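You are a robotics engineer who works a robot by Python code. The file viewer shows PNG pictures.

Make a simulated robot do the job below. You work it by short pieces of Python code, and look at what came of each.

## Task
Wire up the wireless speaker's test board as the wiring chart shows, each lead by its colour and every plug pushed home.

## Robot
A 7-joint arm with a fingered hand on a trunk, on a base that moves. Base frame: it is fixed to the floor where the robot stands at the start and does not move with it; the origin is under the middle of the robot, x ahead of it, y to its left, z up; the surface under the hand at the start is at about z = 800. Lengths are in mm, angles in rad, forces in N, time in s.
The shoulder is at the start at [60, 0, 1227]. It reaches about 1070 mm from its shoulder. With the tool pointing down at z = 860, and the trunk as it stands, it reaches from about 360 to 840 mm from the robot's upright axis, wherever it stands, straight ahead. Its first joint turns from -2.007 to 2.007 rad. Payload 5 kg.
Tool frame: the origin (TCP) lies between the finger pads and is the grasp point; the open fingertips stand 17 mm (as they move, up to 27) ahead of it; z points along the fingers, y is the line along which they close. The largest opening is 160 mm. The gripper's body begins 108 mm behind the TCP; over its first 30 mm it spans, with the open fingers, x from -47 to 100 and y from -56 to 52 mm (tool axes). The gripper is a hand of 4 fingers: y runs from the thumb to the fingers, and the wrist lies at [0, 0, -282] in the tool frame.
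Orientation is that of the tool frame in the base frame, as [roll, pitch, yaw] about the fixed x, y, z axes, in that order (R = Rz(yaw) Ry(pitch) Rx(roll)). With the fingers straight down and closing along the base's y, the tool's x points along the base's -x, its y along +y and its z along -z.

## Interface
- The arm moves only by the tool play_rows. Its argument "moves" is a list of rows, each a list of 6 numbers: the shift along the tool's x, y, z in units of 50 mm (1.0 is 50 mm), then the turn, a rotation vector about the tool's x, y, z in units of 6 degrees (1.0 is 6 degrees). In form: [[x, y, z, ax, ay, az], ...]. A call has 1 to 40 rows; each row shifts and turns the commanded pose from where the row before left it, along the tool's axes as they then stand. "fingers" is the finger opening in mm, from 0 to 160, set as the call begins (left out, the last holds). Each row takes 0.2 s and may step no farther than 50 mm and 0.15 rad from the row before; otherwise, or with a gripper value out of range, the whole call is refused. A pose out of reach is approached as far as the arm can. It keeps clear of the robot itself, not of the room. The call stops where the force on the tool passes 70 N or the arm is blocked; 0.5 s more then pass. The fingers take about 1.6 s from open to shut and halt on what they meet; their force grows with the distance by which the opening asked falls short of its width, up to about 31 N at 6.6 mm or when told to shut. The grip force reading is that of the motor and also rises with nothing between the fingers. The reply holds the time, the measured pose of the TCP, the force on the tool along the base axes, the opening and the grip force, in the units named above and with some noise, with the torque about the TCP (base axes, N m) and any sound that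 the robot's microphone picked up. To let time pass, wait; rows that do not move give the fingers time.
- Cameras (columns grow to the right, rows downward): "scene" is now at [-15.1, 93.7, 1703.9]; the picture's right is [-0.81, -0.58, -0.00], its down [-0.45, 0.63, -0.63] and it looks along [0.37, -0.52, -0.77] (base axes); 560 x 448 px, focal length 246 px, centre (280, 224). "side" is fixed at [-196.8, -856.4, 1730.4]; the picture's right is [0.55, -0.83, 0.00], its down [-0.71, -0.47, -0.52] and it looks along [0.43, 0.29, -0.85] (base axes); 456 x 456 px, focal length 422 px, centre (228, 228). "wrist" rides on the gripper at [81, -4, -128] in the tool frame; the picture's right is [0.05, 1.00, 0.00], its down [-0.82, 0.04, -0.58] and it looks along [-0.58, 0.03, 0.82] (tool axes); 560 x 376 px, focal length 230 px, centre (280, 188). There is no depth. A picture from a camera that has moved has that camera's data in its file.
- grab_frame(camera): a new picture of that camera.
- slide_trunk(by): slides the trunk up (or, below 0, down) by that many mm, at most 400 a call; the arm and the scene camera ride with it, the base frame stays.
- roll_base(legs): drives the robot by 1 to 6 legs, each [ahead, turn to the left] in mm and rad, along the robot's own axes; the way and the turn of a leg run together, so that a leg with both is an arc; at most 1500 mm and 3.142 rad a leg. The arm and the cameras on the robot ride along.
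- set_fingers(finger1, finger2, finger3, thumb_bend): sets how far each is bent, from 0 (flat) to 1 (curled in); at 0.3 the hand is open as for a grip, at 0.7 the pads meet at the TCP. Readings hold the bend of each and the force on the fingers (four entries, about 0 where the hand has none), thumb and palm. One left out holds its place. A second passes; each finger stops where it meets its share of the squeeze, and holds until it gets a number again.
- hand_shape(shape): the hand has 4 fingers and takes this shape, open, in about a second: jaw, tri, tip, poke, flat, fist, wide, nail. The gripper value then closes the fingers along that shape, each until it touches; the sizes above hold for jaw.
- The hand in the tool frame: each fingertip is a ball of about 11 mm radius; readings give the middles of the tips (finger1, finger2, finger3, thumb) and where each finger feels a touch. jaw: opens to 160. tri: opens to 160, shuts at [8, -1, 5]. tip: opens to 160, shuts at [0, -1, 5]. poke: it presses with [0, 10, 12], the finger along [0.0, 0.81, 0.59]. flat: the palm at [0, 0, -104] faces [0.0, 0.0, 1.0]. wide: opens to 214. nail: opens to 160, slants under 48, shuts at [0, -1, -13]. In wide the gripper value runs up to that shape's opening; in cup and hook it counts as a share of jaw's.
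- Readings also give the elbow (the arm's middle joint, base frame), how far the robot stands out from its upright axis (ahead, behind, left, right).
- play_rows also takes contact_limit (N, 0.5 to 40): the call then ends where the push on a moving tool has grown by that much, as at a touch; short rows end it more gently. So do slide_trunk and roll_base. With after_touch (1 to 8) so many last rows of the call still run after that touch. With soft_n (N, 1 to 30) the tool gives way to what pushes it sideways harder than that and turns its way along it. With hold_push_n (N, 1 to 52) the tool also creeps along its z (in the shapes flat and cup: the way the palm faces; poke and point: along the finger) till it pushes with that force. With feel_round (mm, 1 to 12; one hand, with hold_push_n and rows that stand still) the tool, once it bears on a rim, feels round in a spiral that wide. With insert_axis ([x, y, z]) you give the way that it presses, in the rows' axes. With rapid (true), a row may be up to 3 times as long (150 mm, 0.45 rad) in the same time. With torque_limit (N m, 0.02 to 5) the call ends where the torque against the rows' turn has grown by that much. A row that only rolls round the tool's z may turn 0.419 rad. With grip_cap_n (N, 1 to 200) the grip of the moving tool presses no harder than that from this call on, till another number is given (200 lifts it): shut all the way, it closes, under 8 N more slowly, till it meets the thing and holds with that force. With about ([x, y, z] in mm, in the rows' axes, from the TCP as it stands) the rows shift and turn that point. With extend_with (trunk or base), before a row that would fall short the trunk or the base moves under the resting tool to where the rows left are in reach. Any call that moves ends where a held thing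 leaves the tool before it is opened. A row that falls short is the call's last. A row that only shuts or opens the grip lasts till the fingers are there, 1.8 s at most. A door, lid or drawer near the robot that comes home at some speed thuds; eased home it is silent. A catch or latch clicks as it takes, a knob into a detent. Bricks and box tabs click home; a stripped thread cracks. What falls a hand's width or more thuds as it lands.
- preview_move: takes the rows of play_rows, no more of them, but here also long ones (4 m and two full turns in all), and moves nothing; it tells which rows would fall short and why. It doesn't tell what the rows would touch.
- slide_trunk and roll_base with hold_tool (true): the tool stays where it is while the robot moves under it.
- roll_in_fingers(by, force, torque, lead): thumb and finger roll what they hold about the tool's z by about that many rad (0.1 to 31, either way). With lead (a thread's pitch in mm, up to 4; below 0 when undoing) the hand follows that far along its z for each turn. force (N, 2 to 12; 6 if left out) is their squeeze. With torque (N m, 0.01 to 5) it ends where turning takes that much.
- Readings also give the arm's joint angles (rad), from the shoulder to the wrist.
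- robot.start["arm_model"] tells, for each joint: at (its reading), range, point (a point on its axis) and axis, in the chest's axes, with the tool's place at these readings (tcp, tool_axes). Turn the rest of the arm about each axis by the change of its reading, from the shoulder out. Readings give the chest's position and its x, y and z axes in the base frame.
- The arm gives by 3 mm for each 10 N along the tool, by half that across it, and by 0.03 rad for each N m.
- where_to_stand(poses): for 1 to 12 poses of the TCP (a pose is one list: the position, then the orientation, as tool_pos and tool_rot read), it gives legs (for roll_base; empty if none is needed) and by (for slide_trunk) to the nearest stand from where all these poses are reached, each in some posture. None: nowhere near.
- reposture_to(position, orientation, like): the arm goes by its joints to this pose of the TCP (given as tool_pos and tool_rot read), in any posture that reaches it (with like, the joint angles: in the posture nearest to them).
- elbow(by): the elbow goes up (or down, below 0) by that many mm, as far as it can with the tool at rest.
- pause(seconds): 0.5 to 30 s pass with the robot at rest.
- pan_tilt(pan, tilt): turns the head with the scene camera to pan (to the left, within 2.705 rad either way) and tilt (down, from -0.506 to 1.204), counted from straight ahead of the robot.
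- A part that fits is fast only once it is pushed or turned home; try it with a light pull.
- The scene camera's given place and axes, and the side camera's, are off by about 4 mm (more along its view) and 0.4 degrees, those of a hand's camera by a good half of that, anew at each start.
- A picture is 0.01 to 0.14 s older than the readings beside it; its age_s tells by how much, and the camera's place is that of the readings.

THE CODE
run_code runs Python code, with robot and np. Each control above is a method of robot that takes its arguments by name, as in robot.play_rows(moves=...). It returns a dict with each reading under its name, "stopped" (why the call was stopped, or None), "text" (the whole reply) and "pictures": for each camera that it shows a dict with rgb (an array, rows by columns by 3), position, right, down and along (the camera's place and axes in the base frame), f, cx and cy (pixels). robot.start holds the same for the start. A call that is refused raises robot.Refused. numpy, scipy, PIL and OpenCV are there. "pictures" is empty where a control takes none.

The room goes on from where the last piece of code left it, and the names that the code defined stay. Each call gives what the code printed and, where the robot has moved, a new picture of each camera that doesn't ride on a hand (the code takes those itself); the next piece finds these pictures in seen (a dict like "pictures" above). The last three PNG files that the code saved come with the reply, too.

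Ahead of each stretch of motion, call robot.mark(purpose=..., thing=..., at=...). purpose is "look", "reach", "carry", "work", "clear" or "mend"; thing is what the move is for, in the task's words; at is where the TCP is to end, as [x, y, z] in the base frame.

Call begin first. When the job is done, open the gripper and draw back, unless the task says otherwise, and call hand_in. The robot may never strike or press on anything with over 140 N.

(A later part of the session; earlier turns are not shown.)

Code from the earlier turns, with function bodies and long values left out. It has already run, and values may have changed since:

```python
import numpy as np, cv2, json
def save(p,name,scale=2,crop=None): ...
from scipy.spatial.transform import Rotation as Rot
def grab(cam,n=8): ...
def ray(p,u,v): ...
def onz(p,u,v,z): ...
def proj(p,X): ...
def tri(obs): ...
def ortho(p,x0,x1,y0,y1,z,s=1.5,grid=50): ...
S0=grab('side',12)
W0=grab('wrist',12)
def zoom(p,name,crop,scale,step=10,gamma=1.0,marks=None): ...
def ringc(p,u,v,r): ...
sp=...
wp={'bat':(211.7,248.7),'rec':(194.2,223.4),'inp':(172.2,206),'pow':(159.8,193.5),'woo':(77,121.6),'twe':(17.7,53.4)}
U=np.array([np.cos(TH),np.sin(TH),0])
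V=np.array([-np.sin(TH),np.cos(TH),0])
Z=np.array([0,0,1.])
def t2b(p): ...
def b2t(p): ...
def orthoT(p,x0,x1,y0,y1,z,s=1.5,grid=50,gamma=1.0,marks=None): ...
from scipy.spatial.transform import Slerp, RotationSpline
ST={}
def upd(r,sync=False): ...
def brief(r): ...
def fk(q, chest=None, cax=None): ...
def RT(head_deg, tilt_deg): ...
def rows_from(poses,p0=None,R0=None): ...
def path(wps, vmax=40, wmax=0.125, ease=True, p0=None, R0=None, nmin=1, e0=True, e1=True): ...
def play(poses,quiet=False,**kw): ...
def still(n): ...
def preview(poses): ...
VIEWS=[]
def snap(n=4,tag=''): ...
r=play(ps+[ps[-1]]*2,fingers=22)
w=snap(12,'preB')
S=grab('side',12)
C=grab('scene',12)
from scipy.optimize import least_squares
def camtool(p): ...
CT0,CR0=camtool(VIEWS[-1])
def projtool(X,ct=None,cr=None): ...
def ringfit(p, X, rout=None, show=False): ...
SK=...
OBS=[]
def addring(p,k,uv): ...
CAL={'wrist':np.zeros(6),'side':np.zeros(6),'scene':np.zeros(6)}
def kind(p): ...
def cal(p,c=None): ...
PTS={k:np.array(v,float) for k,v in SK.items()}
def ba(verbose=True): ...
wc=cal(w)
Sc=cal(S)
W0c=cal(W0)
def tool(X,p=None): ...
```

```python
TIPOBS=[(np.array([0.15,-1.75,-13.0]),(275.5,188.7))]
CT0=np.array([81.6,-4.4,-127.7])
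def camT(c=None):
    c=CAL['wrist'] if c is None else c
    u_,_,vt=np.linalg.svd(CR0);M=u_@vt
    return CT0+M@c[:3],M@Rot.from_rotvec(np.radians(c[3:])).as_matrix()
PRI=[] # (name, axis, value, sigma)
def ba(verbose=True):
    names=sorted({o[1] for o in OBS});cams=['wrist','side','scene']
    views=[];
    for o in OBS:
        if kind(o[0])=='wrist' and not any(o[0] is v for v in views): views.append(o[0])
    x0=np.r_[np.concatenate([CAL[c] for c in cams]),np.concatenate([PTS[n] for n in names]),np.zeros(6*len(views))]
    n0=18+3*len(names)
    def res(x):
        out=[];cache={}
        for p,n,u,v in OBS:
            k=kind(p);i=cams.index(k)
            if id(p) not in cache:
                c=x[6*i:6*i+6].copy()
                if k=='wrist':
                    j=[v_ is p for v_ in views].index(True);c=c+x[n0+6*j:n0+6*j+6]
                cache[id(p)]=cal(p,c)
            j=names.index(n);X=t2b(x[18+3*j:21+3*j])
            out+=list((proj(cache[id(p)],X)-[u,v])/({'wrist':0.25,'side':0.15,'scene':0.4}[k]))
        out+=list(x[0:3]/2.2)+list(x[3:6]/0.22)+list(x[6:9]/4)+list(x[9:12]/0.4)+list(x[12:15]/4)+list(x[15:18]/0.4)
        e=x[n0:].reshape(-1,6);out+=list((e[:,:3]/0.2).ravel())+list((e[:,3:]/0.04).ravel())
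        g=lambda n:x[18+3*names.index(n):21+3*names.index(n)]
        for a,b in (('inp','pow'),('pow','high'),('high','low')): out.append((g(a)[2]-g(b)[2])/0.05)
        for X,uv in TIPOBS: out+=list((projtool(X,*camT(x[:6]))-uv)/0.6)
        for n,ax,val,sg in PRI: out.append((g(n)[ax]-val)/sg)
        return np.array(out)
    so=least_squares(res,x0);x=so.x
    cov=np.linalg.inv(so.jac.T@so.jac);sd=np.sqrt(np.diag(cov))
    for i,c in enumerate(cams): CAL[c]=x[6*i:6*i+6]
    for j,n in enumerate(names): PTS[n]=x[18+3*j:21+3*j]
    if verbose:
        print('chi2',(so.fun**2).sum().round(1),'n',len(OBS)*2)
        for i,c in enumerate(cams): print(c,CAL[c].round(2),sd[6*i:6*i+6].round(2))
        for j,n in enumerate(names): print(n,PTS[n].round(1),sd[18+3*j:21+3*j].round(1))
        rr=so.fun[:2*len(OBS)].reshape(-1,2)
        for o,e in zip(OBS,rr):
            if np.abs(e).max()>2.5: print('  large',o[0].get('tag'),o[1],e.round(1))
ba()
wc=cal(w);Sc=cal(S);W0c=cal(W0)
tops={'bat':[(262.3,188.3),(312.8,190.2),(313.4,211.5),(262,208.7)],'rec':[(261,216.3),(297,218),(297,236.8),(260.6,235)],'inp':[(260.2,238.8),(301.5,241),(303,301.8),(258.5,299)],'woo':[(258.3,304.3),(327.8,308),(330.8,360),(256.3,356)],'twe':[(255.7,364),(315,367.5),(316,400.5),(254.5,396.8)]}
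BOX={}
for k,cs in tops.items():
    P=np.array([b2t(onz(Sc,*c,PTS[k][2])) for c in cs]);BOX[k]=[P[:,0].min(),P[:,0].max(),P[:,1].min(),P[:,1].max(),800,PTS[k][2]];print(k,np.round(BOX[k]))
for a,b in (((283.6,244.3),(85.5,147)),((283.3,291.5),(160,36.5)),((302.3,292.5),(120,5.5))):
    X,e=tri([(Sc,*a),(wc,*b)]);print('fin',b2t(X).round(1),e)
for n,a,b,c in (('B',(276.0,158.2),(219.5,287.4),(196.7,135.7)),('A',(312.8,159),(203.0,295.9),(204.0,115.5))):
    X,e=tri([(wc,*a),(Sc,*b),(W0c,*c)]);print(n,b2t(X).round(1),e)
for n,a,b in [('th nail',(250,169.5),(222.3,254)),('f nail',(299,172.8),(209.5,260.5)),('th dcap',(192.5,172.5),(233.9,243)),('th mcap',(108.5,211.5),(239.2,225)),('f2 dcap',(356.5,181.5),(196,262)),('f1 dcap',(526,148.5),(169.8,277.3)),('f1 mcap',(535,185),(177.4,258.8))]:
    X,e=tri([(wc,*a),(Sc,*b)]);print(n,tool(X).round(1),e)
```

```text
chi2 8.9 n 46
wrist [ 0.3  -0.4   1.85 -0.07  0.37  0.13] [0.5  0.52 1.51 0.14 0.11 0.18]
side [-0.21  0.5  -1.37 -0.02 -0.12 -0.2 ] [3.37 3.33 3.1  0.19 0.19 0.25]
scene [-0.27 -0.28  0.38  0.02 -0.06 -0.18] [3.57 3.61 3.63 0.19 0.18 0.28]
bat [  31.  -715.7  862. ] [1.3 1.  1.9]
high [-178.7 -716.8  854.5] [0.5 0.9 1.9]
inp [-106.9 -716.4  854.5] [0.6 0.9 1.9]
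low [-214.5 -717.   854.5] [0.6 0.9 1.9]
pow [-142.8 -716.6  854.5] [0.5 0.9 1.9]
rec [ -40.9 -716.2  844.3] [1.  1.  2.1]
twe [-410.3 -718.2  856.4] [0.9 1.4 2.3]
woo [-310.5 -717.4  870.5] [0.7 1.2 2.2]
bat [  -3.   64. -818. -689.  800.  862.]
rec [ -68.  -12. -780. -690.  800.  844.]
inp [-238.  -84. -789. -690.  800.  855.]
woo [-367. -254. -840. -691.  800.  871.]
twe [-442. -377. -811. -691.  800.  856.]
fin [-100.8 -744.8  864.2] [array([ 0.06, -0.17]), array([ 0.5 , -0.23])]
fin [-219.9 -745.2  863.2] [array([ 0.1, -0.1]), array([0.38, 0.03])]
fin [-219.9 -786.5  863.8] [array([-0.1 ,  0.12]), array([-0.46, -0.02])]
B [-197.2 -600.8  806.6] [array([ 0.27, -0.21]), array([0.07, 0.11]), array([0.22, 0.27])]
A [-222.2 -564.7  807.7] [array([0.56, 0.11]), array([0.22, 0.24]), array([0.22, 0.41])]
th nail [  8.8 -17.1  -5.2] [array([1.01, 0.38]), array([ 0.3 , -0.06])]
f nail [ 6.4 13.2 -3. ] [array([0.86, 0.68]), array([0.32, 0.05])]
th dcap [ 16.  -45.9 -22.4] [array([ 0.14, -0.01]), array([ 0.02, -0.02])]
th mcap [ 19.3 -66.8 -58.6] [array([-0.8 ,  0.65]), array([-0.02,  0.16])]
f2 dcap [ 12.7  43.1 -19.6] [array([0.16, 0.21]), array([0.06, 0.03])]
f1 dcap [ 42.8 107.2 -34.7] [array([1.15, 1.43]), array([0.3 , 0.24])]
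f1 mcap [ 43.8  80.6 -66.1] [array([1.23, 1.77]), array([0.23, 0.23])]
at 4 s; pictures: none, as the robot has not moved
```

```python
def seg(a,b,ra,rb,n=6):
    t=np.linspace(0,1,n)[:,None];return np.c_[np.array(a)*(1-t)+np.array(b)*t,ra*(1-t)+rb*t]
def handmodel(gap=12):
    g=gap/2;parts={}
    th=(0,-1.5-g-11,-13);f2=(0,-1.5+g+11,-13)
    parts['tips']=np.r_[seg(th,(0,th[1]-22,-23),11,11,4),seg(f2,(0,f2[1]+23,-20),11,11,4)]
    parts['hubs']=np.r_[seg((-7,th[1]-23,-23),(7,th[1]-23,-23),12,12,3),seg((-4,f2[1]+23,-20),(4,f2[1]+23,-20),11,11,3)]
    parts['thumb']=np.r_[seg((0,th[1]-23,-23),(0,-65,-59),12,14),seg((-7,-65,-59),(7,-65,-59),15,15,3),seg((0,-65,-59),(0,-38,-125),15,19)]
    parts['f2']=np.r_[seg((0,f2[1]+23,-20),(0,62,-52),11,13),seg((0,62,-52),(0,38,-115),13,15)]
    parts['spare']=np.concatenate([np.r_[seg((x,124,-14),(x,107,-35),11,13,4),seg((x,107,-35),(x,81,-66),13,14),seg((x,81,-66),(x,38,-115),14,15)] for x in (-30,30)])
    parts['body']=np.r_[seg((0,0,-150),(0,0,-185),56,52,3),seg((0,0,-200),(0,0,-282),42,52,5),seg((-30,38,-122),(30,38,-122),19,19,4)]
    parts['cam']=np.r_[seg((83,-12,-130),(83,4,-130),18,18,3),seg((75,-4,-145),(45,-4,-175),14,14,4)]
    return parts
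def dbox(P,b):
    lo=np.array(b[0::2]);hi=np.array(b[1::2]);d=np.maximum(lo-P,P-hi)
    return np.linalg.norm(np.maximum(d,0),axis=1)+np.minimum(d.max(1),0)
def dseg(P,a,b):
    a=np.array(a,float);b=np.array(b,float);t=np.clip((P-a)@(b-a)/((b-a)@(b-a)),0,1);return np.linalg.norm(P-a-t[:,None]*(b-a),axis=1)
def dchart(P):
    Q=P.copy();du=np.maximum(np.maximum(30-P[:,0],P[:,0]-455),0);Q[:,0]=0
    d1=np.hypot(du,dseg(Q,(0,-433,800),(0,-586,1066)))
    # rear struts
    d=d1
    for u0 in (115,370):
        a=np.array([-460,800.]);b=np.array([-622,800.]);c=np.array([-555,1010.])
        e=np.minimum(dseg(Q,(0,*b),(0,*c)),dseg(Q,(0,*a),(0,*b)))
        n=np.array([-(c-b)[1],(c-b)[0]]);n/=np.linalg.norm(n)
        inside=((P[:,1:]-b)@n<0)&(P[:,1]<-433-(P[:,2]-800)*0.575)&(P[:,2]<1010)
        d=np.minimum(d,np.hypot(np.abs(P[:,0]-u0)-2,np.where(inside,0,e)))
    return d
def scene_d(P,plugs=()):
    D={'table':dbox(P,[-1400,507,-925,-415,770,800]),'board':dbox(P,[-460,82,-857,-678,800,812]),'fins':dbox(P,[-223,-98,-789,-743,800,865]),'chart':dchart(P),'wallL':518-P[:,0],'wallB':P[:,1]+932}
    for k,b in BOX.items(): D['m_'+k]=dbox(P,b)
    D['woocone']=dbox(P,[-360,-261,-838,-740,800,875])
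    for k in plugs:
        s_=PTS[k];D['p_'+k]=np.minimum(dseg(P,s_,s_+[0,0,24])-7.5,dseg(P,s_,s_+[0,0,60])-3)
    return D
def clearance(p,R,gap=12,plugs=(),n=4,skip=()):
    out=[]
    for k,Sx in handmodel(gap).items():
        P=b2t(Sx[:,:3]@R.T+p)
        for o,d in scene_d(P,plugs).items():
            if (k,o) in skip or o in skip: continue
            out.append((round(float((d-Sx[:,3]).min()),0),k,o))
    return sorted(out)[:n]
G=np.array([0,-1.5,-5.])  # grip point in tool frame
def inspose(k,head,theta,h=17):
    R=RT(head,theta-90);return t2b(PTS[k]+[0,0,h])-R@G,R
order=['rec','inp','bat','pow','twe','high','low','woo']
for i,k in enumerate(order):
    for head in (45,90,120,135,150,180):
        p,R=inspose(k,head,30)
        print(k,head,clearance(p,R,18,order[:i],4,skip=[('tips','m_'+(k if k in BOX else 'inp'))]))
```

```text
rec 45 [(-52.0, 'body', 'chart'), (-12.0, 'spare', 'm_bat'), (-8.0, 'hubs', 'm_bat'), (-4.0, 'f2', 'm_bat')]
rec 90 [(-8.0, 'hubs', 'm_bat'), (-5.0, 'tips', 'm_bat'), (-4.0, 'f2', 'm_bat'), (-2.0, 'hubs', 'm_inp')]
rec 120 [(-2.0, 'hubs', 'm_inp'), (1.0, 'f2', 'm_bat'), (1.0, 'hubs', 'm_bat'), (1.0, 'tips', 'm_bat')]
rec 135 [(-2.0, 'hubs', 'm_inp'), (3.0, 'thumb', 'fins'), (4.0, 'thumb', 'm_inp'), (5.0, 'hubs', 'fins')]
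rec 150 [(-1.0, 'hubs', 'm_inp'), (2.0, 'thumb', 'fins'), (6.0, 'thumb', 'm_inp'), (7.0, 'hubs', 'fins')]
rec 180 [(-21.0, 'cam', 'm_inp'), (-2.0, 'cam', 'fins'), (4.0, 'thumb', 'fins'), (8.0, 'hubs', 'm_rec')]
inp 45 [(-47.0, 'body', 'chart'), (-14.0, 'spare', 'm_bat'), (-3.0, 'f2', 'p_rec'), (2.0, 'spare', 'm_rec')]
inp 90 [(-15.0, 'spare', 'm_bat'), (8.0, 'hubs', 'm_inp'), (10.0, 'f2', 'p_rec'), (10.0, 'hubs', 'p_rec')]
inp 120 [(8.0, 'hubs', 'm_inp'), (12.0, 'hubs', 'fins'), (12.0, 'thumb', 'fins'), (14.0, 'thumb', 'm_inp')]
inp 135 [(2.0, 'hubs', 'fins'), (5.0, 'thumb', 'fins'), (6.0, 'tips', 'fins'), (8.0, 'hubs', 'm_inp')]
inp 150 [(-3.0, 'hubs', 'fins'), (3.0, 'tips', 'fins'), (4.0, 'thumb', 'fins'), (8.0, 'hubs', 'm_inp')]
inp 180 [(-21.0, 'cam', 'm_woo'), (-4.0, 'cam', 'woocone'), (-3.0, 'hubs', 'fins'), (1.0, 'tips', 'fins')]
bat 45 [(-43.0, 'body', 'chart'), (-5.0, 'cam', 'chart'), (12.0, 'hubs', 'm_bat'), (14.0, 'f2', 'm_bat')]
bat 90 [(-35.0, 'body', 'chart'), (10.0, 'hubs', 'm_bat'), (16.0, 'f2', 'm_bat'), (16.0, 'hubs', 'p_rec')]
bat 120 [(-11.0, 'thumb', 'p_rec'), (9.0, 'hubs', 'p_rec'), (12.0, 'hubs', 'm_bat'), (13.0, 'spare', 'chart')]
bat 135 [(-6.0, 'thumb', 'p_rec'), (1.0, 'spare', 'chart'), (10.0, 'hubs', 'm_bat'), (15.0, 'thumb', 'm_bat')]
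bat 150 [(4.0, 'thumb', 'p_rec'), (8.0, 'hubs', 'm_bat'), (14.0, 'thumb', 'm_bat'), (15.0, 'spare', 'chart')]
bat 180 [(-20.0, 'body', 'p_inp'), (-13.0, 'cam', 'p_inp'), (-3.0, 'cam', 'm_inp'), (-1.0, 'cam', 'fins')]
pow 45 [(-47.0, 'body', 'chart'), (-13.0, 'spare', 'p_rec'), (-2.0, 'spare', 'm_rec'), (-2.0, 'tips', 'p_inp')]
pow 90 [(-8.0, 'tips', 'p_inp'), (-5.0, 'hubs', 'p_inp'), (-5.0, 'spare', 'm_rec'), (-4.0, 'f2', 'p_inp')]
pow 120 [(8.0, 'hubs', 'm_inp'), (8.0, 'tips', 'p_inp'), (11.0, 'hubs', 'fins'), (12.0, 'thumb', 'fins')]
pow 135 [(1.0, 'hubs', 'fins'), (5.0, 'thumb', 'fins'), (6.0, 'tips', 'fins'), (8.0, 'hubs', 'm_inp')]
pow 150 [(-3.0, 'hubs', 'fins'), (3.0, 'tips', 'fins'), (4.0, 'thumb', 'fins'), (8.0, 'hubs', 'm_inp')]
pow 180 [(-26.0, 'cam', 'm_woo'), (-5.0, 'cam', 'woocone'), (-3.0, 'hubs', 'fins'), (1.0, 'tips', 'fins')]
twe 45 [(-34.0, 'spare', 'woocone'), (-30.0, 'spare', 'm_woo'), (-4.0, 'hubs', 'm_woo'), (-1.0, 'f2', 'woocone')]
twe 90 [(-16.0, 'spare', 'm_woo'), (-4.0, 'hubs', 'm_woo'), (-1.0, 'f2', 'm_woo'), (-1.0, 'tips', 'm_woo')]
twe 120 [(6.0, 'f2', 'm_woo'), (6.0, 'hubs', 'm_woo'), (6.0, 'tips', 'm_woo'), (11.0, 'hubs', 'm_twe')]
twe 135 [(11.0, 'hubs', 'm_twe'), (16.0, 'f2', 'm_twe'), (16.0, 'f2', 'm_woo'), (16.0, 'hubs', 'm_woo')]
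twe 150 [(9.0, 'hubs', 'm_twe'), (14.0, 'thumb', 'm_twe'), (19.0, 'f2', 'm_twe'), (26.0, 'hubs', 'm_woo')]
twe 180 [(8.0, 'hubs', 'm_twe'), (14.0, 'thumb', 'm_twe'), (18.0, 'f2', 'm_twe'), (39.0, 'tips', 'm_woo')]
high 45 [(-14.0, 'body', 'chart'), (-8.0, 'f2', 'p_inp'), (-2.0, 'spare', 'm_inp'), (-2.0, 'tips', 'p_pow')]
high 90 [(-8.0, 'tips', 'p_pow'), (-5.0, 'hubs', 'p_pow'), (-5.0, 'spare', 'm_rec'), (-4.0, 'f2', 'p_pow')]
high 120 [(7.0, 'thumb', 'm_woo'), (8.0, 'hubs', 'm_inp'), (8.0, 'tips', 'p_pow'), (11.0, 'hubs', 'fins')]
high 135 [(1.0, 'hubs', 'fins'), (5.0, 'thumb', 'fins'), (6.0, 'tips', 'fins'), (7.0, 'thumb', 'm_woo')]
high 150 [(-3.0, 'hubs', 'fins'), (3.0, 'tips', 'fins'), (4.0, 'thumb', 'fins'), (4.0, 'thumb', 'woocone')]
high 180 [(-26.0, 'cam', 'm_woo'), (-5.0, 'cam', 'woocone'), (-3.0, 'hubs', 'fins'), (1.0, 'tips', 'fins')]
low 45 [(-20.0, 'spare', 'fins'), (-19.0, 'spare', 'p_inp'), (-13.0, 'spare', 'm_inp'), (-8.0, 'f2', 'p_pow')]
low 90 [(-15.0, 'spare', 'm_inp'), (-8.0, 'hubs', 'm_woo'), (-8.0, 'tips', 'p_high'), (-7.0, 'spare', 'p_inp')]
low 120 [(-8.0, 'hubs', 'm_woo'), (-2.0, 'thumb', 'm_woo'), (-2.0, 'tips', 'm_woo'), (4.0, 'hubs', 'woocone')]
low 135 [(-8.0, 'hubs', 'm_woo'), (-5.0, 'hubs', 'woocone'), (-4.0, 'thumb', 'woocone'), (-2.0, 'thumb', 'm_woo')]
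low 150 [(-8.0, 'hubs', 'm_woo'), (-3.0, 'hubs', 'woocone'), (-2.0, 'thumb', 'woocone'), (-1.0, 'thumb', 'm_woo')]
low 180 [(-21.0, 'cam', 'm_woo'), (-5.0, 'cam', 'woocone'), (-4.0, 'cam', 'm_twe'), (1.0, 'tips', 'fins')]
woo 45 [(-10.0, 'spare', 'fins'), (-7.0, 'spare', 'p_low'), (1.0, 'f2', 'p_low'), (1.0, 'spare', 'm_inp')]
woo 90 [(-3.0, 'spare', 'p_high'), (1.0, 'spare', 'm_inp'), (5.0, 'spare', 'p_low'), (8.0, 'hubs', 'm_woo')]
woo 120 [(5.0, 'thumb', 'p_twe'), (8.0, 'hubs', 'm_woo'), (11.0, 'hubs', 'woocone'), (14.0, 'f2', 'm_woo')]
woo 135 [(-1.0, 'thumb', 'p_twe'), (4.0, 'hubs', 'woocone'), (8.0, 'hubs', 'm_woo'), (10.0, 'thumb', 'woocone')]
woo 150 [(-1.0, 'thumb', 'p_twe'), (3.0, 'hubs', 'woocone'), (8.0, 'hubs', 'm_woo'), (8.0, 'tips', 'woocone')]
woo 180 [(-8.0, 'body', 'p_twe'), (3.0, 'hubs', 'woocone'), (6.0, 'tips', 'woocone'), (8.0, 'hubs', 'm_woo')]
at 4 s; pictures: none, as the robot has not moved
```

```python
for th in (25,30,35,40,45):
  for k,h,pl in (('rec',20,[]),('low',23,['inp','pow','high']),('bat',20,['rec','inp'])):
    best=[]
    for head in range(90,171,5):
        p,R=inspose(k,head,th,h);c=clearance(p,R,17 if k!='low' else 20,pl,2,skip=[('tips','m_'+(k if k in BOX else 'inp'))]);best.append((c[0][0],head,c))
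    best.sort(reverse=True);print(th,k,[(b[0],b[1]) for b in best[:4]],best[0][2])
def pickR(head,theta,phi):
    h=t2b([np.cos(np.radians(head)),np.sin(np.radians(head)),0])
    return Rot.from_rotvec(-h*np.radians(phi)).as_matrix()@RT(head,theta)
for th,phi in ((25,5),(30,6.5),(30,7.5),(35,8),(40,9),(45,10)):
    R=pickR(-146,th,phi);print(th,phi,'y up',R[2,1].round(3),{k:round(float(((Sx[:,:3]-G)@R[2]-Sx[:,3]).min()),1) for k,Sx in handmodel(18).items()}, 'balls',[round(float((np.array(t)-G)@R[2]-11),1) for t in ((0,-21.5,-13),(0,18.5,-13))])
```

```text
25 rec [(1.0, 155), (-0.0, 150), (-1.0, 145), (-1.0, 140)] [(1.0, 'hubs', 'm_inp'), (1.0, 'thumb', 'fins')]
25 low [(-3.0, 160), (-3.0, 155), (-4.0, 150), (-4.0, 130)] [(-3.0, 'cam', 'm_woo'), (-2.0, 'hubs', 'm_woo')]
25 bat [(7.0, 155), (3.0, 150), (1.0, 110), (-1.0, 145)] [(7.0, 'thumb', 'p_rec'), (8.0, 'body', 'p_inp')]
30 rec [(3.0, 155), (2.0, 150), (1.0, 145), (1.0, 140)] [(3.0, 'hubs', 'm_inp'), (5.0, 'thumb', 'fins')]
30 low [(-1.0, 155), (-2.0, 150), (-2.0, 130), (-2.0, 125)] [(-1.0, 'hubs', 'm_woo'), (-0.0, 'hubs', 'woocone')]
30 bat [(9.0, 155), (6.0, 150), (5.0, 160), (1.0, 145)] [(9.0, 'thumb', 'p_rec'), (11.0, 'hubs', 'm_bat')]
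35 rec [(4.0, 155), (3.0, 150), (3.0, 145), (2.0, 160)] [(4.0, 'hubs', 'm_inp'), (9.0, 'thumb', 'fins')]
35 low [(1.0, 160), (0.0, 155), (-0.0, 130), (-0.0, 125)] [(1.0, 'cam', 'm_woo'), (2.0, 'hubs', 'm_woo')]
35 bat [(13.0, 155), (12.0, 160), (9.0, 150), (6.0, 165)] [(13.0, 'hubs', 'm_bat'), (13.0, 'thumb', 'p_rec')]
40 rec [(9.0, 170), (9.0, 165), (7.0, 160), (6.0, 155)] [(9.0, 'cam', 'm_inp'), (12.0, 'hubs', 'm_inp')]
40 low [(6.0, 170), (5.0, 165), (3.0, 160), (2.0, 155)] [(6.0, 'cam', 'm_woo'), (7.0, 'hubs', 'm_woo')]
40 bat [(14.0, 160), (14.0, 155), (13.0, 150), (9.0, 165)] [(14.0, 'hubs', 'm_bat'), (20.0, 'spare', 'chart')]
45 rec [(13.0, 170), (11.0, 165), (9.0, 160), (8.0, 155)] [(13.0, 'hubs', 'm_inp'), (16.0, 'hubs', 'm_rec')]
45 low [(8.0, 170), (7.0, 165), (5.0, 160), (4.0, 155)] [(8.0, 'tips', 'fins'), (9.0, 'hubs', 'm_woo')]
45 bat [(16.0, 160), (16.0, 150), (15.0, 155), (11.0, 145)] [(16.0, 'hubs', 'm_bat'), (18.0, 'spare', 'chart')]
25 5 y up 0.087 {'tips': -5.5, 'hubs': -2.4, 'thumb': 0.5, 'f2': 6.3, 'spare': -4.6, 'body': 75.0, 'cam': 128.9} balls [-5.5, -2.0]
30 6.5 y up 0.113 {'tips': -6.4, 'hubs': -4.9, 'thumb': -1.4, 'f2': 6.8, 'spare': -4.0, 'body': 68.9, 'cam': 129.6} balls [-6.4, -1.9]
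30 7.5 y up 0.131 {'tips': -6.7, 'hubs': -5.6, 'thumb': -2.2, 'f2': 7.5, 'spare': -1.8, 'body': 68.7, 'cam': 129.1} balls [-6.7, -1.5]
35 8 y up 0.139 {'tips': -7.3, 'hubs': -7.4, 'thumb': -3.4, 'f2': 7.2, 'spare': -3.3, 'body': 61.8, 'cam': 129.1} balls [-7.3, -1.7]
40 9 y up 0.156 {'tips': -8.1, 'hubs': -9.6, 'thumb': -5.1, 'f2': 7.1, 'spare': -3.6, 'body': 53.9, 'cam': 127.6} balls [-8.1, -1.8]
45 10 y up 0.174 {'tips': -8.9, 'hubs': -11.8, 'thumb': -6.9, 'f2': 6.9, 'spare': -3.8, 'body': 45.2, 'cam': 125.0} balls [-8.9, -2.0]
at 4 s; pictures: none, as the robot has not moved
```

```python
def plugpose(p,front,rear,z):
    a=onz(p,*front,z);b=onz(p,*rear,z);d=a-b;L=np.linalg.norm(d);d/=L;dt=b2t(d)
    return a,d,L,np.degrees(np.arctan2(dt[1],dt[0]))
a,d,L,hd=plugpose(wc,(276.1,146.3),(275.8,170.1),806.5);print(b2t(a).round(1),L,hd)
gp=a-d*19;Rg=pickR(hd,30,6)
def goto(wps,hold=0,comp=True,vmax=40,wmax=0.125,e0=True,e1=True,**kw):
    off=ST['pc']-ST['p'] if comp else np.zeros(3)
    wps=[(np.asarray(p)+off,R) for p,R in wps]
    ps=path(wps,vmax=vmax,wmax=wmax,e0=e0,e1=e1)
    return play(ps+[ps[-1]]*hold,**kw)
r=goto([(gp-Rg@G+Z*24,Rg)],hold=1,vmax=30,fingers=22)
w=snap(6,'nearB');wc=cal(w)
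im=zoom(w,'a.png',(200,110,360,230),7,gamma=0.8,marks=proj(wc,np.array([a,gp,a-d*L])))
```

```text
[-208.1 -609.1  806.5] 27.935028645847215 -144.4640439820104
t 5.7 stop: None | tcp(T) [-196.6 -599.1  825.8] F(T) [-0.4 -0.5  0.6] M(T) [-0.03  0.01  0.02] gap 20.4 gf 0.1 ff [0.1, 0.0, 0.1, 0.0, 0.0, 0.0]
   cmd-meas [-0.3 -0.9  0.8] [-0.16 -0.02 -0.16] q [0.852, 1.056, -0.541, 1.806, -0.105, 0.108, 2.52] elbow(T) [ 108. -377. 1390.] chest [-0.0, 0.4, 1227.7]
   tips [[30.4, 124.1, -14.6], [-0.3, 21.5, -12.6], [-29.7, 124.4, -14.8], [0.2, -23.1, -13.7]]
   >> joints allow a turn about the tool's z of: [1.745, -6.283]
at 6 s; pictures: scene, side, a.png
```

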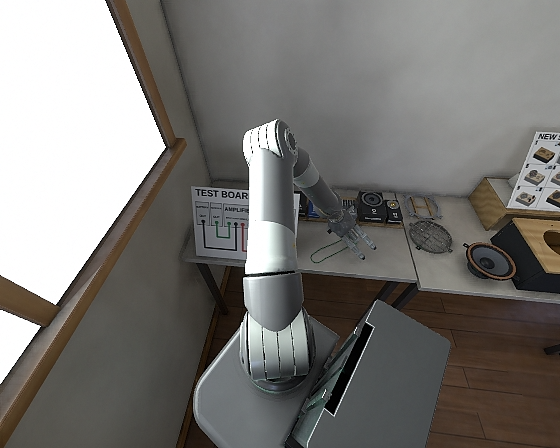

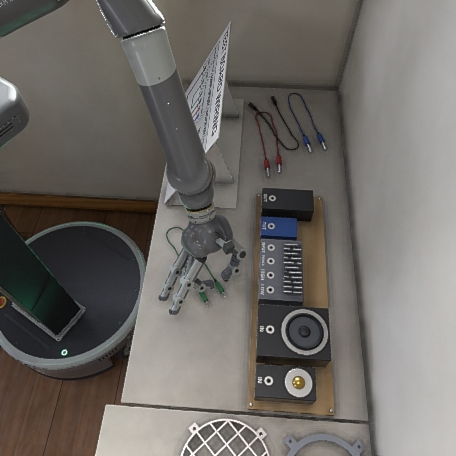

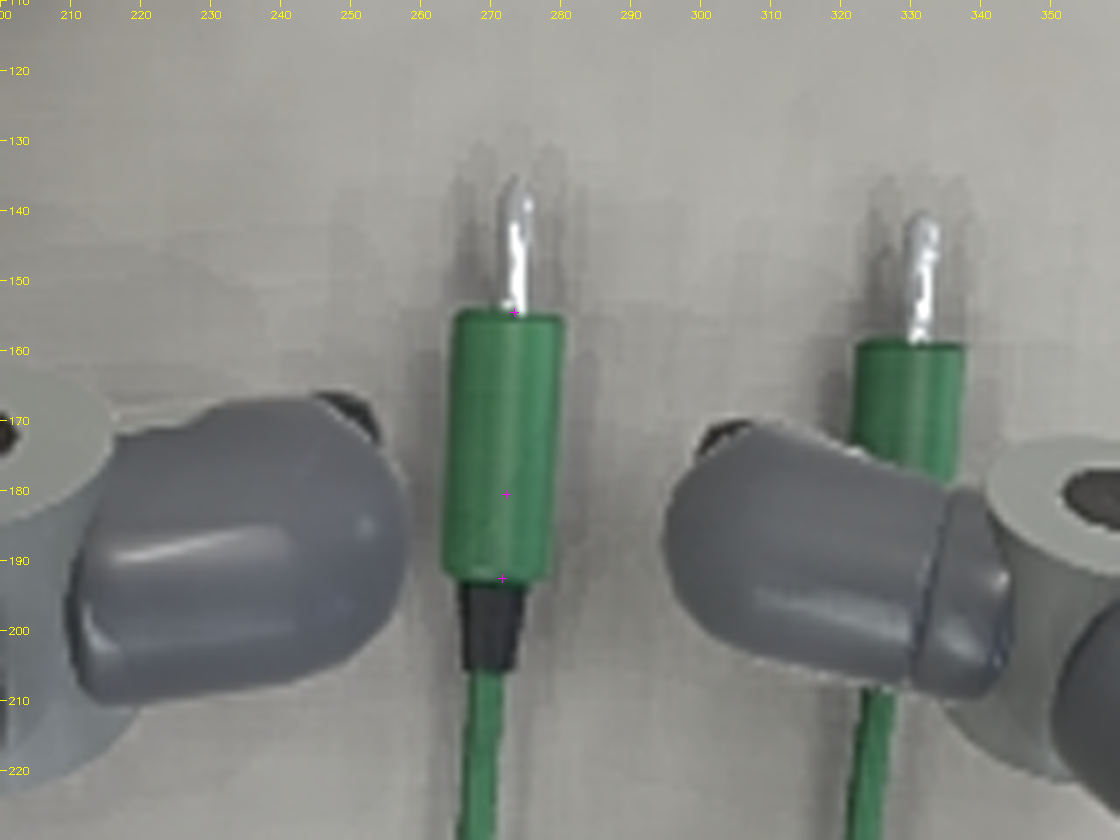

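```python
a,d,L,hd=plugpose(wc,(273,154.6),(270.9,192.7),806.5);print(b2t(a).round(1),L,hd)
gp=a-d*17.5
off=ST['pc']-ST['p']
tgt=gp-Rg@G+off
ps=path([(tgt+Z*4,Rg)],vmax=8,ease=False)+[(tgt+Z*k,Rg) for k in (2,0,-2,-4,-6)]
r=play(ps,contact_limit=3)
print('grip point',b2t(ST['p']+ST['R']@G).round(1))
w=snap(4,'touchB');wc=cal(w)
im=zoom(w,'a.png',(200,110,360,230),7,gamma=0.8,marks=proj(wc,np.array([a,gp,a-d*L])))
print(r['text'])
```

```text
[-207.9 -609.3  806.5] 28.04933841504048 -145.22253843260106
t 7.8 stop: stopped in row 7: the force on the tool changed by as much as was asked; the commanded pose now lies on the row's line, as far along as the tool got | tcp(T) [-196.3 -599.5  803.3] F(T) [0.8 0.8 3.4] M(T) [-0.   -0.02  0.03] gap 21.8 gf 0.0 ff [0.0, 0.0, 0.0, 0.1, 2.1, 0.1]
   cmd-meas [0. 0. 0.] [-0.01  0.1  -0.16] q [0.857, 1.108, -0.534, 1.78, -0.075, 0.082, 2.531] elbow(T) [ 106. -387. 1366.] chest [-0.0, 0.6, 1227.7]
   tips [[30.4, 124.1, -14.6], [-0.3, 21.5, -12.6], [-29.7, 124.4, -14.8], [-0.7, -24.2, -13.8]]
   >> touch: [-, -, -, [-7.6, -25.2, -2.5]]
   >> joints allow a turn about the tool's z of: [1.745, -6.283]
   >> stopped in row 7: the force on the tool changed by as much as was asked; the commanded pose now lies on the row's line, as far along as the tool got
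grip point [-193.1 -599.6  807.5]
time: 7.8
tool_pos: [121.9, -618.9, 803.3]
tool_rot: [3.022, -0.519, -1.948]
wrist_force: [0.3, 1.1, 3.4]
moment: [0.01, -0.02, 0.03]
finger_gap: 21.8
gripper_force: 0.0
shape: nail
bend: [0.02, 0.7, 0.02, 0.55]
finger forces: [0.0, 0.0, 0.0, 0.1, 2.1, 0.1]
fingertips: [[30.4, 124.1, -14.6], [-0.3, 21.5, -12.6], [-29.7, 124.4, -14.8], [-0.7, -24.2, -13.8]]
touch: [-, -, -, [-7.6, -25.2, -2.5]]
joint angles: [0.857, 1.108, -0.534, 1.78, -0.075, 0.082, 2.531]
elbow: [282.1, -286.0, 1365.7]
joints allow a turn about the tool's z of: [1.745, -6.283]
trunk travel left (down, up): [-836.0, 154.0]
robot x, y, heading: [-2.2, 0.8, -0.004]
stands out: [363.0, 302.0, 345.0, 651.0]
chest position: [-0.0, 0.6, 1227.7]
chest axes: [[1.0, 0.0, 0.0], [0.0, 1.0, 0.0], [0.0, 0.0, 1.0]]
head pan, tilt: [-0.951, 0.885]
stopped in row 7: the force on the tool changed by as much as was asked; the commanded pose now lies on the row's line, as far along as the tool got
at 8 s; pictures: scene, side, a.png
```

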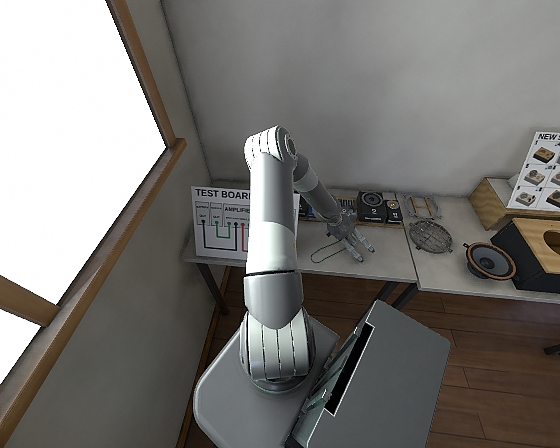

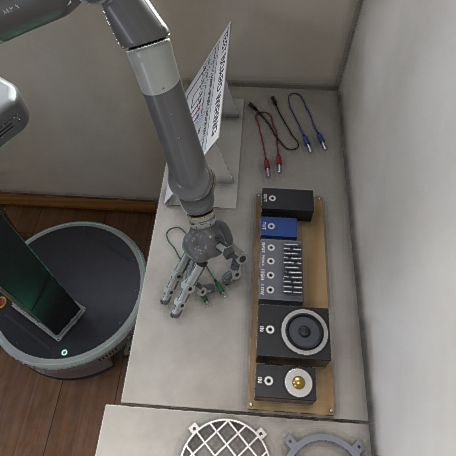

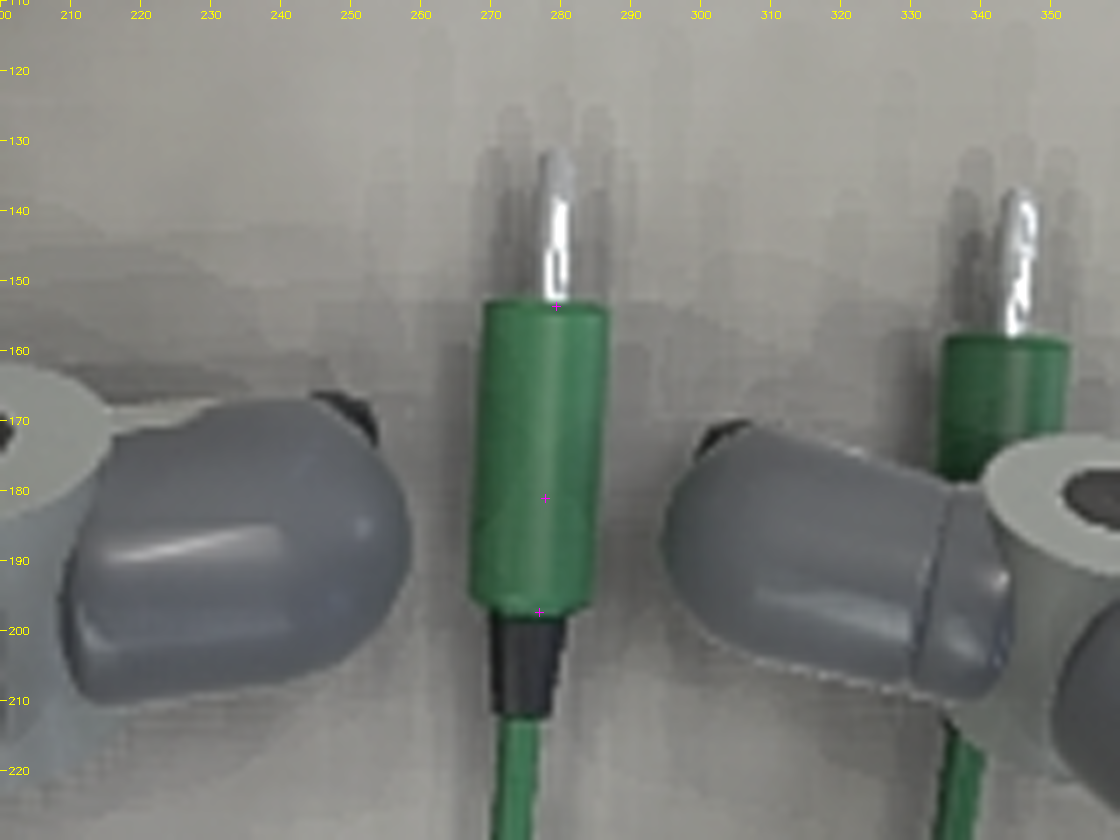

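```python
dn=[float(v) for v in ST['R'].T@-Z]
r=play(still(3),fingers=0,grip_cap_n=10,hold_push_n=3,insert_axis=dn)
w=snap(4,'gripB');wc=cal(w)
im=zoom(w,'a.png',(200,110,360,230),7,gamma=0.8,marks=proj(wc,np.array([a,gp,a-d*L])))
```

```text
t 9.7 stop: None | tcp(T) [-196.  -597.7  804.2] F(T) [-0.9  2.   3.8] M(T) [ 0.34  0.14 -0.03] gap 3.4 gf 9.8 ff [0.0, 7.3, 2.9, 0.1, 7.2, 0.0]
   cmd-meas [0. 0. 0.] [-0.5  -0.16 -0.08] q [0.852, 1.112, -0.538, 1.778, -0.079, 0.094, 2.527] elbow(T) [ 106. -385. 1370.] chest [-0.1, 0.7, 1227.7]
   tips [[30.2, 107.2, -1.5], [0.3, 11.5, -12.2], [-29.5, 115.5, -6.8], [-0.4, -15.8, -13.9]]
   >> mean force: [-0.96, 0.48, 1.76]
   >> touch: [-, [0.6, 4.4, -2.8], [-34.7, 114.8, -0.4], [0.1, -7.2, -2.4]]
   >> joints allow a turn about the tool's z of: [1.745, -6.283]
at 10 s; pictures: scene, side, a.png
```

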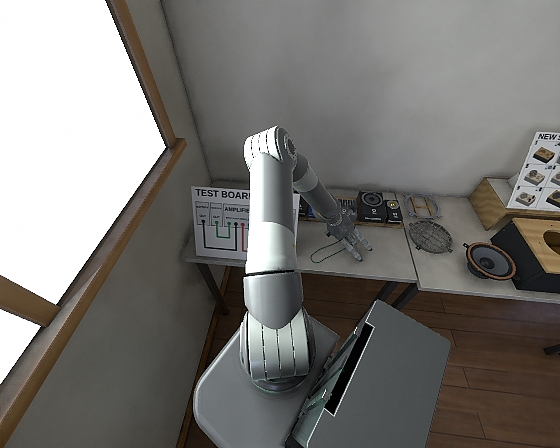

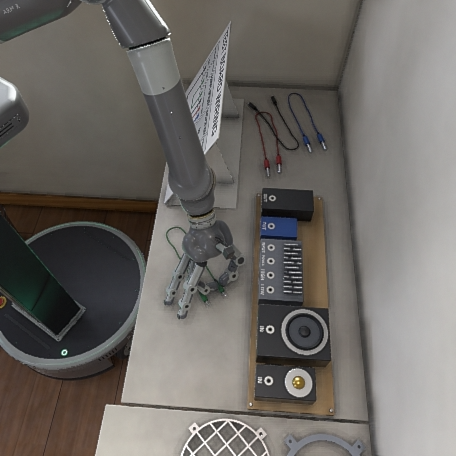

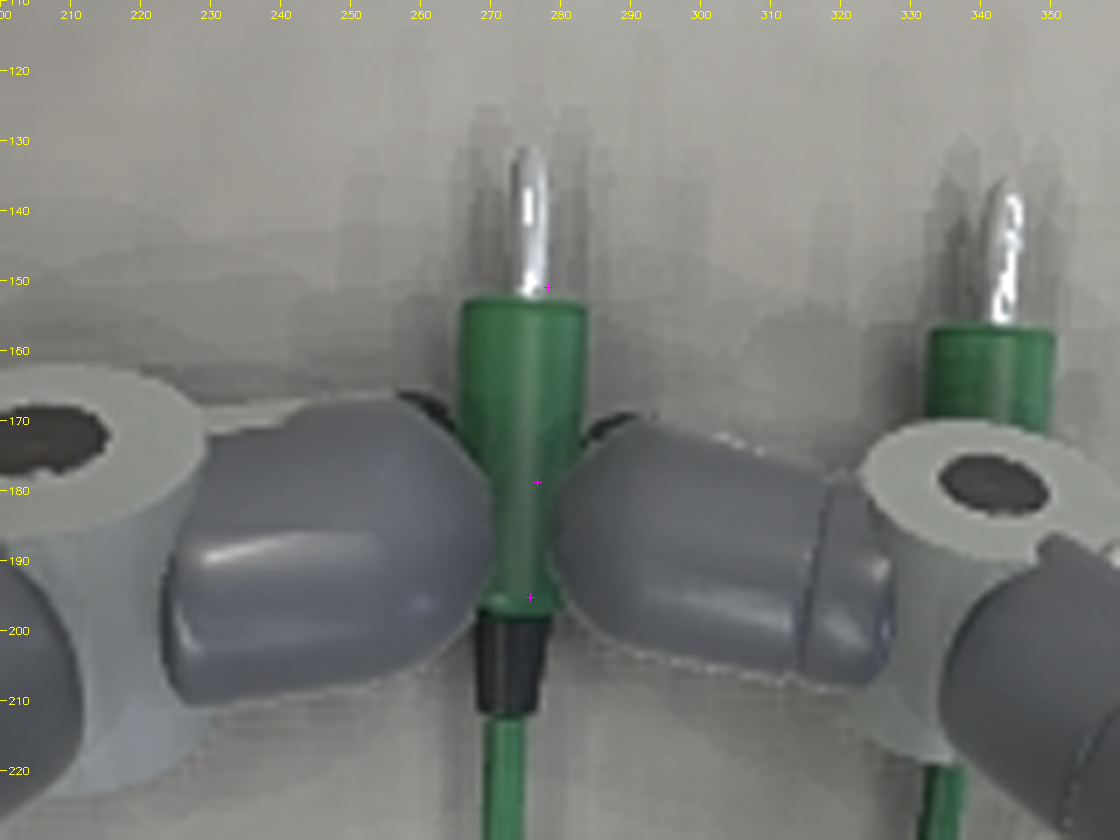

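```python
robot.mark(purpose='carry',thing='green lead, first plug, to RECEIVER OUT',at=list(t2b(PTS['rec']+[0,0,40])))
p0=ST['pc'].copy();R0=ST['Rc'].copy()
r=play([(p0+Z*k,R0) for k in (4,11,19,28,36,40)])
w=snap(4,'liftB');wc=cal(w)
im=zoom(w,'a.png',(200,110,360,230),7,gamma=0.8)
S=grab('side',8);zoom(S,'s.png',(185,240,250,310),14,gamma=0.7);
```

```text
t 11.4 stop: None | tcp(T) [-196.9 -599.4  842.1] F(T) [-0.2 -0.9 -0.1] M(T) [-0.   -0.01 -0.02] gap 2.8 gf 4.2 ff [0.0, 4.5, 0.1, 0.1, 4.6, 0.0]
   cmd-meas [0.8 1.7 2.1] [-0.16 -0.1  -0.08] q [0.841, 1.025, -0.553, 1.819, -0.089, 0.131, 2.482] elbow(T) [ 106. -373. 1402.] chest [-0.0, 0.4, 1227.7]
   tips [[29.8, 99.9, 0.9], [0.1, 11.2, -10.7], [-29.7, 102.0, 2.3], [-0.4, -15.8, -13.9]]
   >> touch: [-, [0.0, 3.1, -3.8], -, [-0.2, -8.1, -3.7]]
   >> joints allow a turn about the tool's z of: [1.745, -6.283]
at 11 s; pictures: scene, side, a.png, s.png
```

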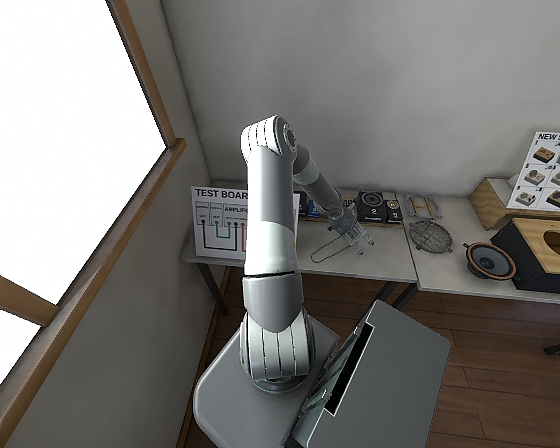

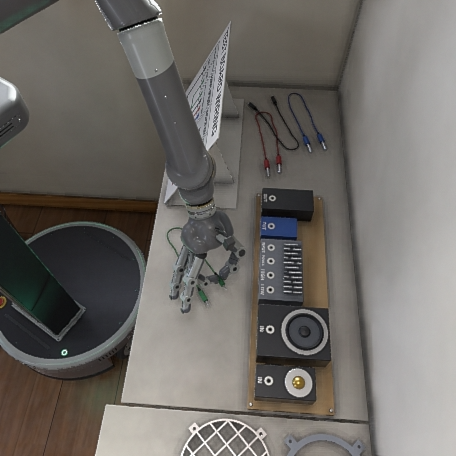

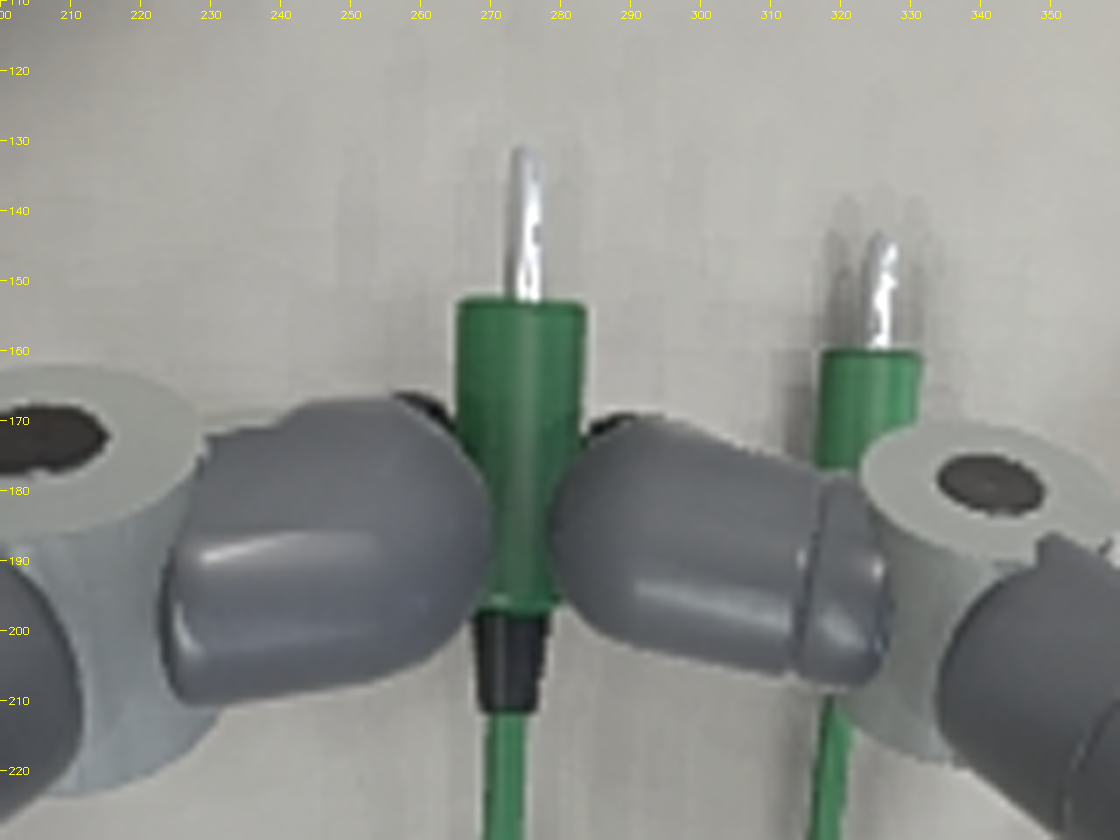

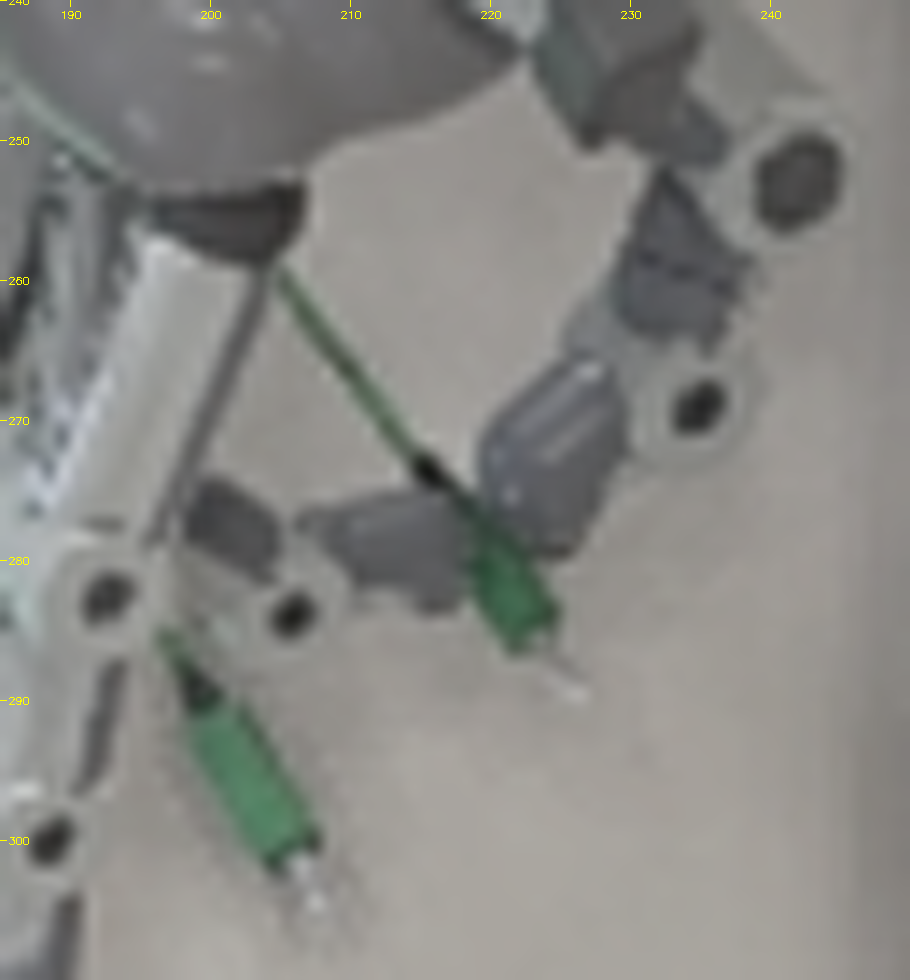

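```python
_hm=handmodel
def handmodel(gap=6,spare_in=True):
    parts=_hm(gap)
    if spare_in:
        parts['spare']=np.r_[parts['spare'],np.concatenate([np.r_[seg((x,100,2),(x,90,-22),11,12,4),seg((x,90,-22),(x,70,-60),12,13),seg((x,70,-60),(x,38,-115),14,15)] for x in (-30,30)])]
    return parts
def rayT(u,v):
    ct,cr=camT();d=cr@np.array([(u-280)/229.6,(v-188)/229.6,1]);return ct,d/np.linalg.norm(d)
def inhand(tip,front,theta,through=(0,None,-2.8)):
    # plug axis assumed to pass the nail edge at x=0,z=-2.8 with slope theta; pixel rays cut with that plane
    t=np.radians(theta);n=np.array([-np.sin(t),0,np.cos(t)]);q=np.array([through[0],0,through[2]]);out=[]
    for uv in (tip,front):
        o,d=rayT(*uv);out.append(o+d*((q-o)@n)/(d@n))
    return out
tp,fr=inhand((275.4,130.5),(274.6,153),30);rr,_=inhand((273.3,196),(274.6,153),30);print(tp.round(1),fr.round(1),rr.round(1),np.linalg.norm(tp-fr),np.linalg.norm(fr-rr))
Sc=cal(S);print('side pred',proj(Sc,np.array([tp,fr,rr])@ST['R'].T+ST['p']).round(1))
ax=(tp-rr)/np.linalg.norm(tp-rr);print(ax)
def Rfor(ax,head):
    # tool orientation that puts the tool-frame direction ax straight down, the hand leaning toward heading head
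    e1=ax/np.linalg.norm(ax);e2=np.array([0,0,-1.]);e2=e2-(e2@e1)*e1;e2/=np.linalg.norm(e2);E=np.stack([e1,e2,np.cross(e1,e2)],1)
    h=t2b([np.cos(np.radians(head)),np.sin(np.radians(head)),0]);W=np.stack([-Z,h,np.cross(-Z,h)],1)
    return W@E.T
for head in (120,130,140,150,155,160):
    R=Rfor(ax,head);p=t2b(PTS['rec'])-R@fr
    print(head,clearance(p,R,6,[],5,skip=[('tips','m_rec')]))
```

```text
[26.8 -3.  12.7] [14.7 -2.9  5.7] [-9.1 -2.6 -8.1] 14.016926087225968 27.494590372653494
side pred [[226.6 290.4]
 [223.4 285.5]
 [217.1 276.1]]
[ 0.86599004 -0.00903743  0.49997958]
120 [(-1.0, 'hubs', 'm_inp'), (5.0, 'f2', 'm_bat'), (5.0, 'hubs', 'm_bat'), (5.0, 'thumb', 'm_inp'), (5.0, 'tips', 'm_bat')]
130 [(-1.0, 'hubs', 'm_inp'), (5.0, 'thumb', 'm_inp'), (6.0, 'tips', 'm_inp'), (11.0, 'f2', 'm_bat'), (11.0, 'hubs', 'm_bat')]
140 [(-1.0, 'hubs', 'm_inp'), (5.0, 'thumb', 'fins'), (6.0, 'thumb', 'm_inp'), (7.0, 'tips', 'm_inp'), (10.0, 'hubs', 'fins')]
150 [(0.0, 'hubs', 'm_inp'), (3.0, 'thumb', 'fins'), (7.0, 'thumb', 'm_inp'), (8.0, 'tips', 'm_inp'), (10.0, 'hubs', 'fins')]
155 [(1.0, 'hubs', 'm_inp'), (3.0, 'thumb', 'fins'), (8.0, 'thumb', 'm_inp'), (9.0, 'tips', 'm_inp'), (10.0, 'hubs', 'm_rec')]
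160 [(-0.0, 'cam', 'm_inp'), (3.0, 'hubs', 'm_inp'), (3.0, 'thumb', 'fins'), (9.0, 'hubs', 'm_rec'), (9.0, 'thumb', 'm_inp')]
at 11 s; pictures: none, as the robot has not moved
```

```python
def checkpath(ps,plugs=(),gap=6,extra=None):
    worst=[]
    for i,(p,R) in enumerate(ps):
        c=clearance(p,R,gap,plugs,1)[0]
        if extra is not None:
            P=b2t(np.atleast_2d(extra)@R.T+p)
            for o,d in scene_d(P,plugs).items():
                if d.min()-3<c[0]: c=(round(float(d.min()-3)),'held',o)
        worst.append((i,)+c)
    print('clear:',[(w_[1],w_[2],w_[3]) for w_ in worst])
HELD={'tp':tp,'fr':fr,'ax':ax}
Ri=Rfor(ax,145);pin=t2b(PTS['rec']+[0,0,15])-Ri@tp
Rm=Slerp([0,1],Rot.from_matrix([ST['Rc'],Ri]))
wps=[(t2b([-160,-630,900]),Rm(0.35).as_matrix()),(pin+t2b([-15,12,35]),Rm(0.88).as_matrix()),(pin,Ri)]
ps=path(wps,vmax=30,wmax=0.12);checkpath(ps,extra=tp);preview(ps)
r=play(ps+[ps[-1]]*2)
w=snap(6,'overRec');wc=cal(w);save(w,'w.png',2)
im=zoom(w,'a.png',(200,70,360,230),6,gamma=0.8,marks=np.r_[proj(wc,t2b(PTS['rec']))[None],projtool(np.array([tp,fr]),*camT())])
S=grab('side',8);Sc=cal(S);zoom(S,'s.png',(225,180,305,260),12,gamma=0.7,marks=proj(Sc,np.array([tp,fr,rr])@ST['R'].T+ST['p']));
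```

```text
clear: [(30.0, 'spare', 'table'), (35.0, 'spare', 'table'), (44.0, 'spare', 'table'), (52.0, 'spare', 'table'), (59.0, 'hubs', 'm_inp'), (58, 'held', 'm_inp'), (56, 'held', 'm_inp'), (53, 'held', 'm_inp'), (49, 'held', 'm_inp'), (46, 'held', 'm_inp'), (43, 'held', 'm_inp'), (40, 'held', 'm_inp'), (39, 'held', 'm_inp'), (39, 'held', 'm_inp'), (40, 'held', 'm_inp'), (44, 'held', 'm_inp'), (36, 'held', 'm_rec'), (20, 'held', 'm_rec'), (12, 'held', 'm_rec')]
every row is in reach
fingertips at the last pose, as now bent (base frame): [[314.0, -541.0, 862.0], [309.0, -631.0, 893.0], [344.0, -544.0, 914.0], [304.0, -658.0, 894.0]]
t 15.8 stop: None | tcp(T) [ -37.6 -717.1  888.7] F(T) [-0.1  0.9  0.1] M(T) [ 0.02 -0.01  0.  ] gap 2.3 gf 4.6 ff [0.0, 4.5, 0.0, 0.0, 4.4, 0.0]
   cmd-meas [0.3 1.7 0.2] [0.02 0.34 0.06] q [1.759, 1.21, 0.314, 1.391, 0.803, 1.042, 2.044] elbow(T) [-179. -324. 1328.] chest [-0.7, -0.9, 1224.5]
   tips [[30.6, 100.4, 3.6], [0.1, 11.1, -12.7], [-30.1, 99.5, 2.0], [-0.1, -16.0, -12.6]]
   >> mean force: [0.08, -0.06, -0.49]
   >> touch: [-, [-1.6, 2.8, -1.8], -, [-1.1, -8.0, -2.1]]
   >> joints allow a turn about the tool's z of: [1.047, -5.236]
at 16 s; pictures: scene, side, w.png, a.png, s.png
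```

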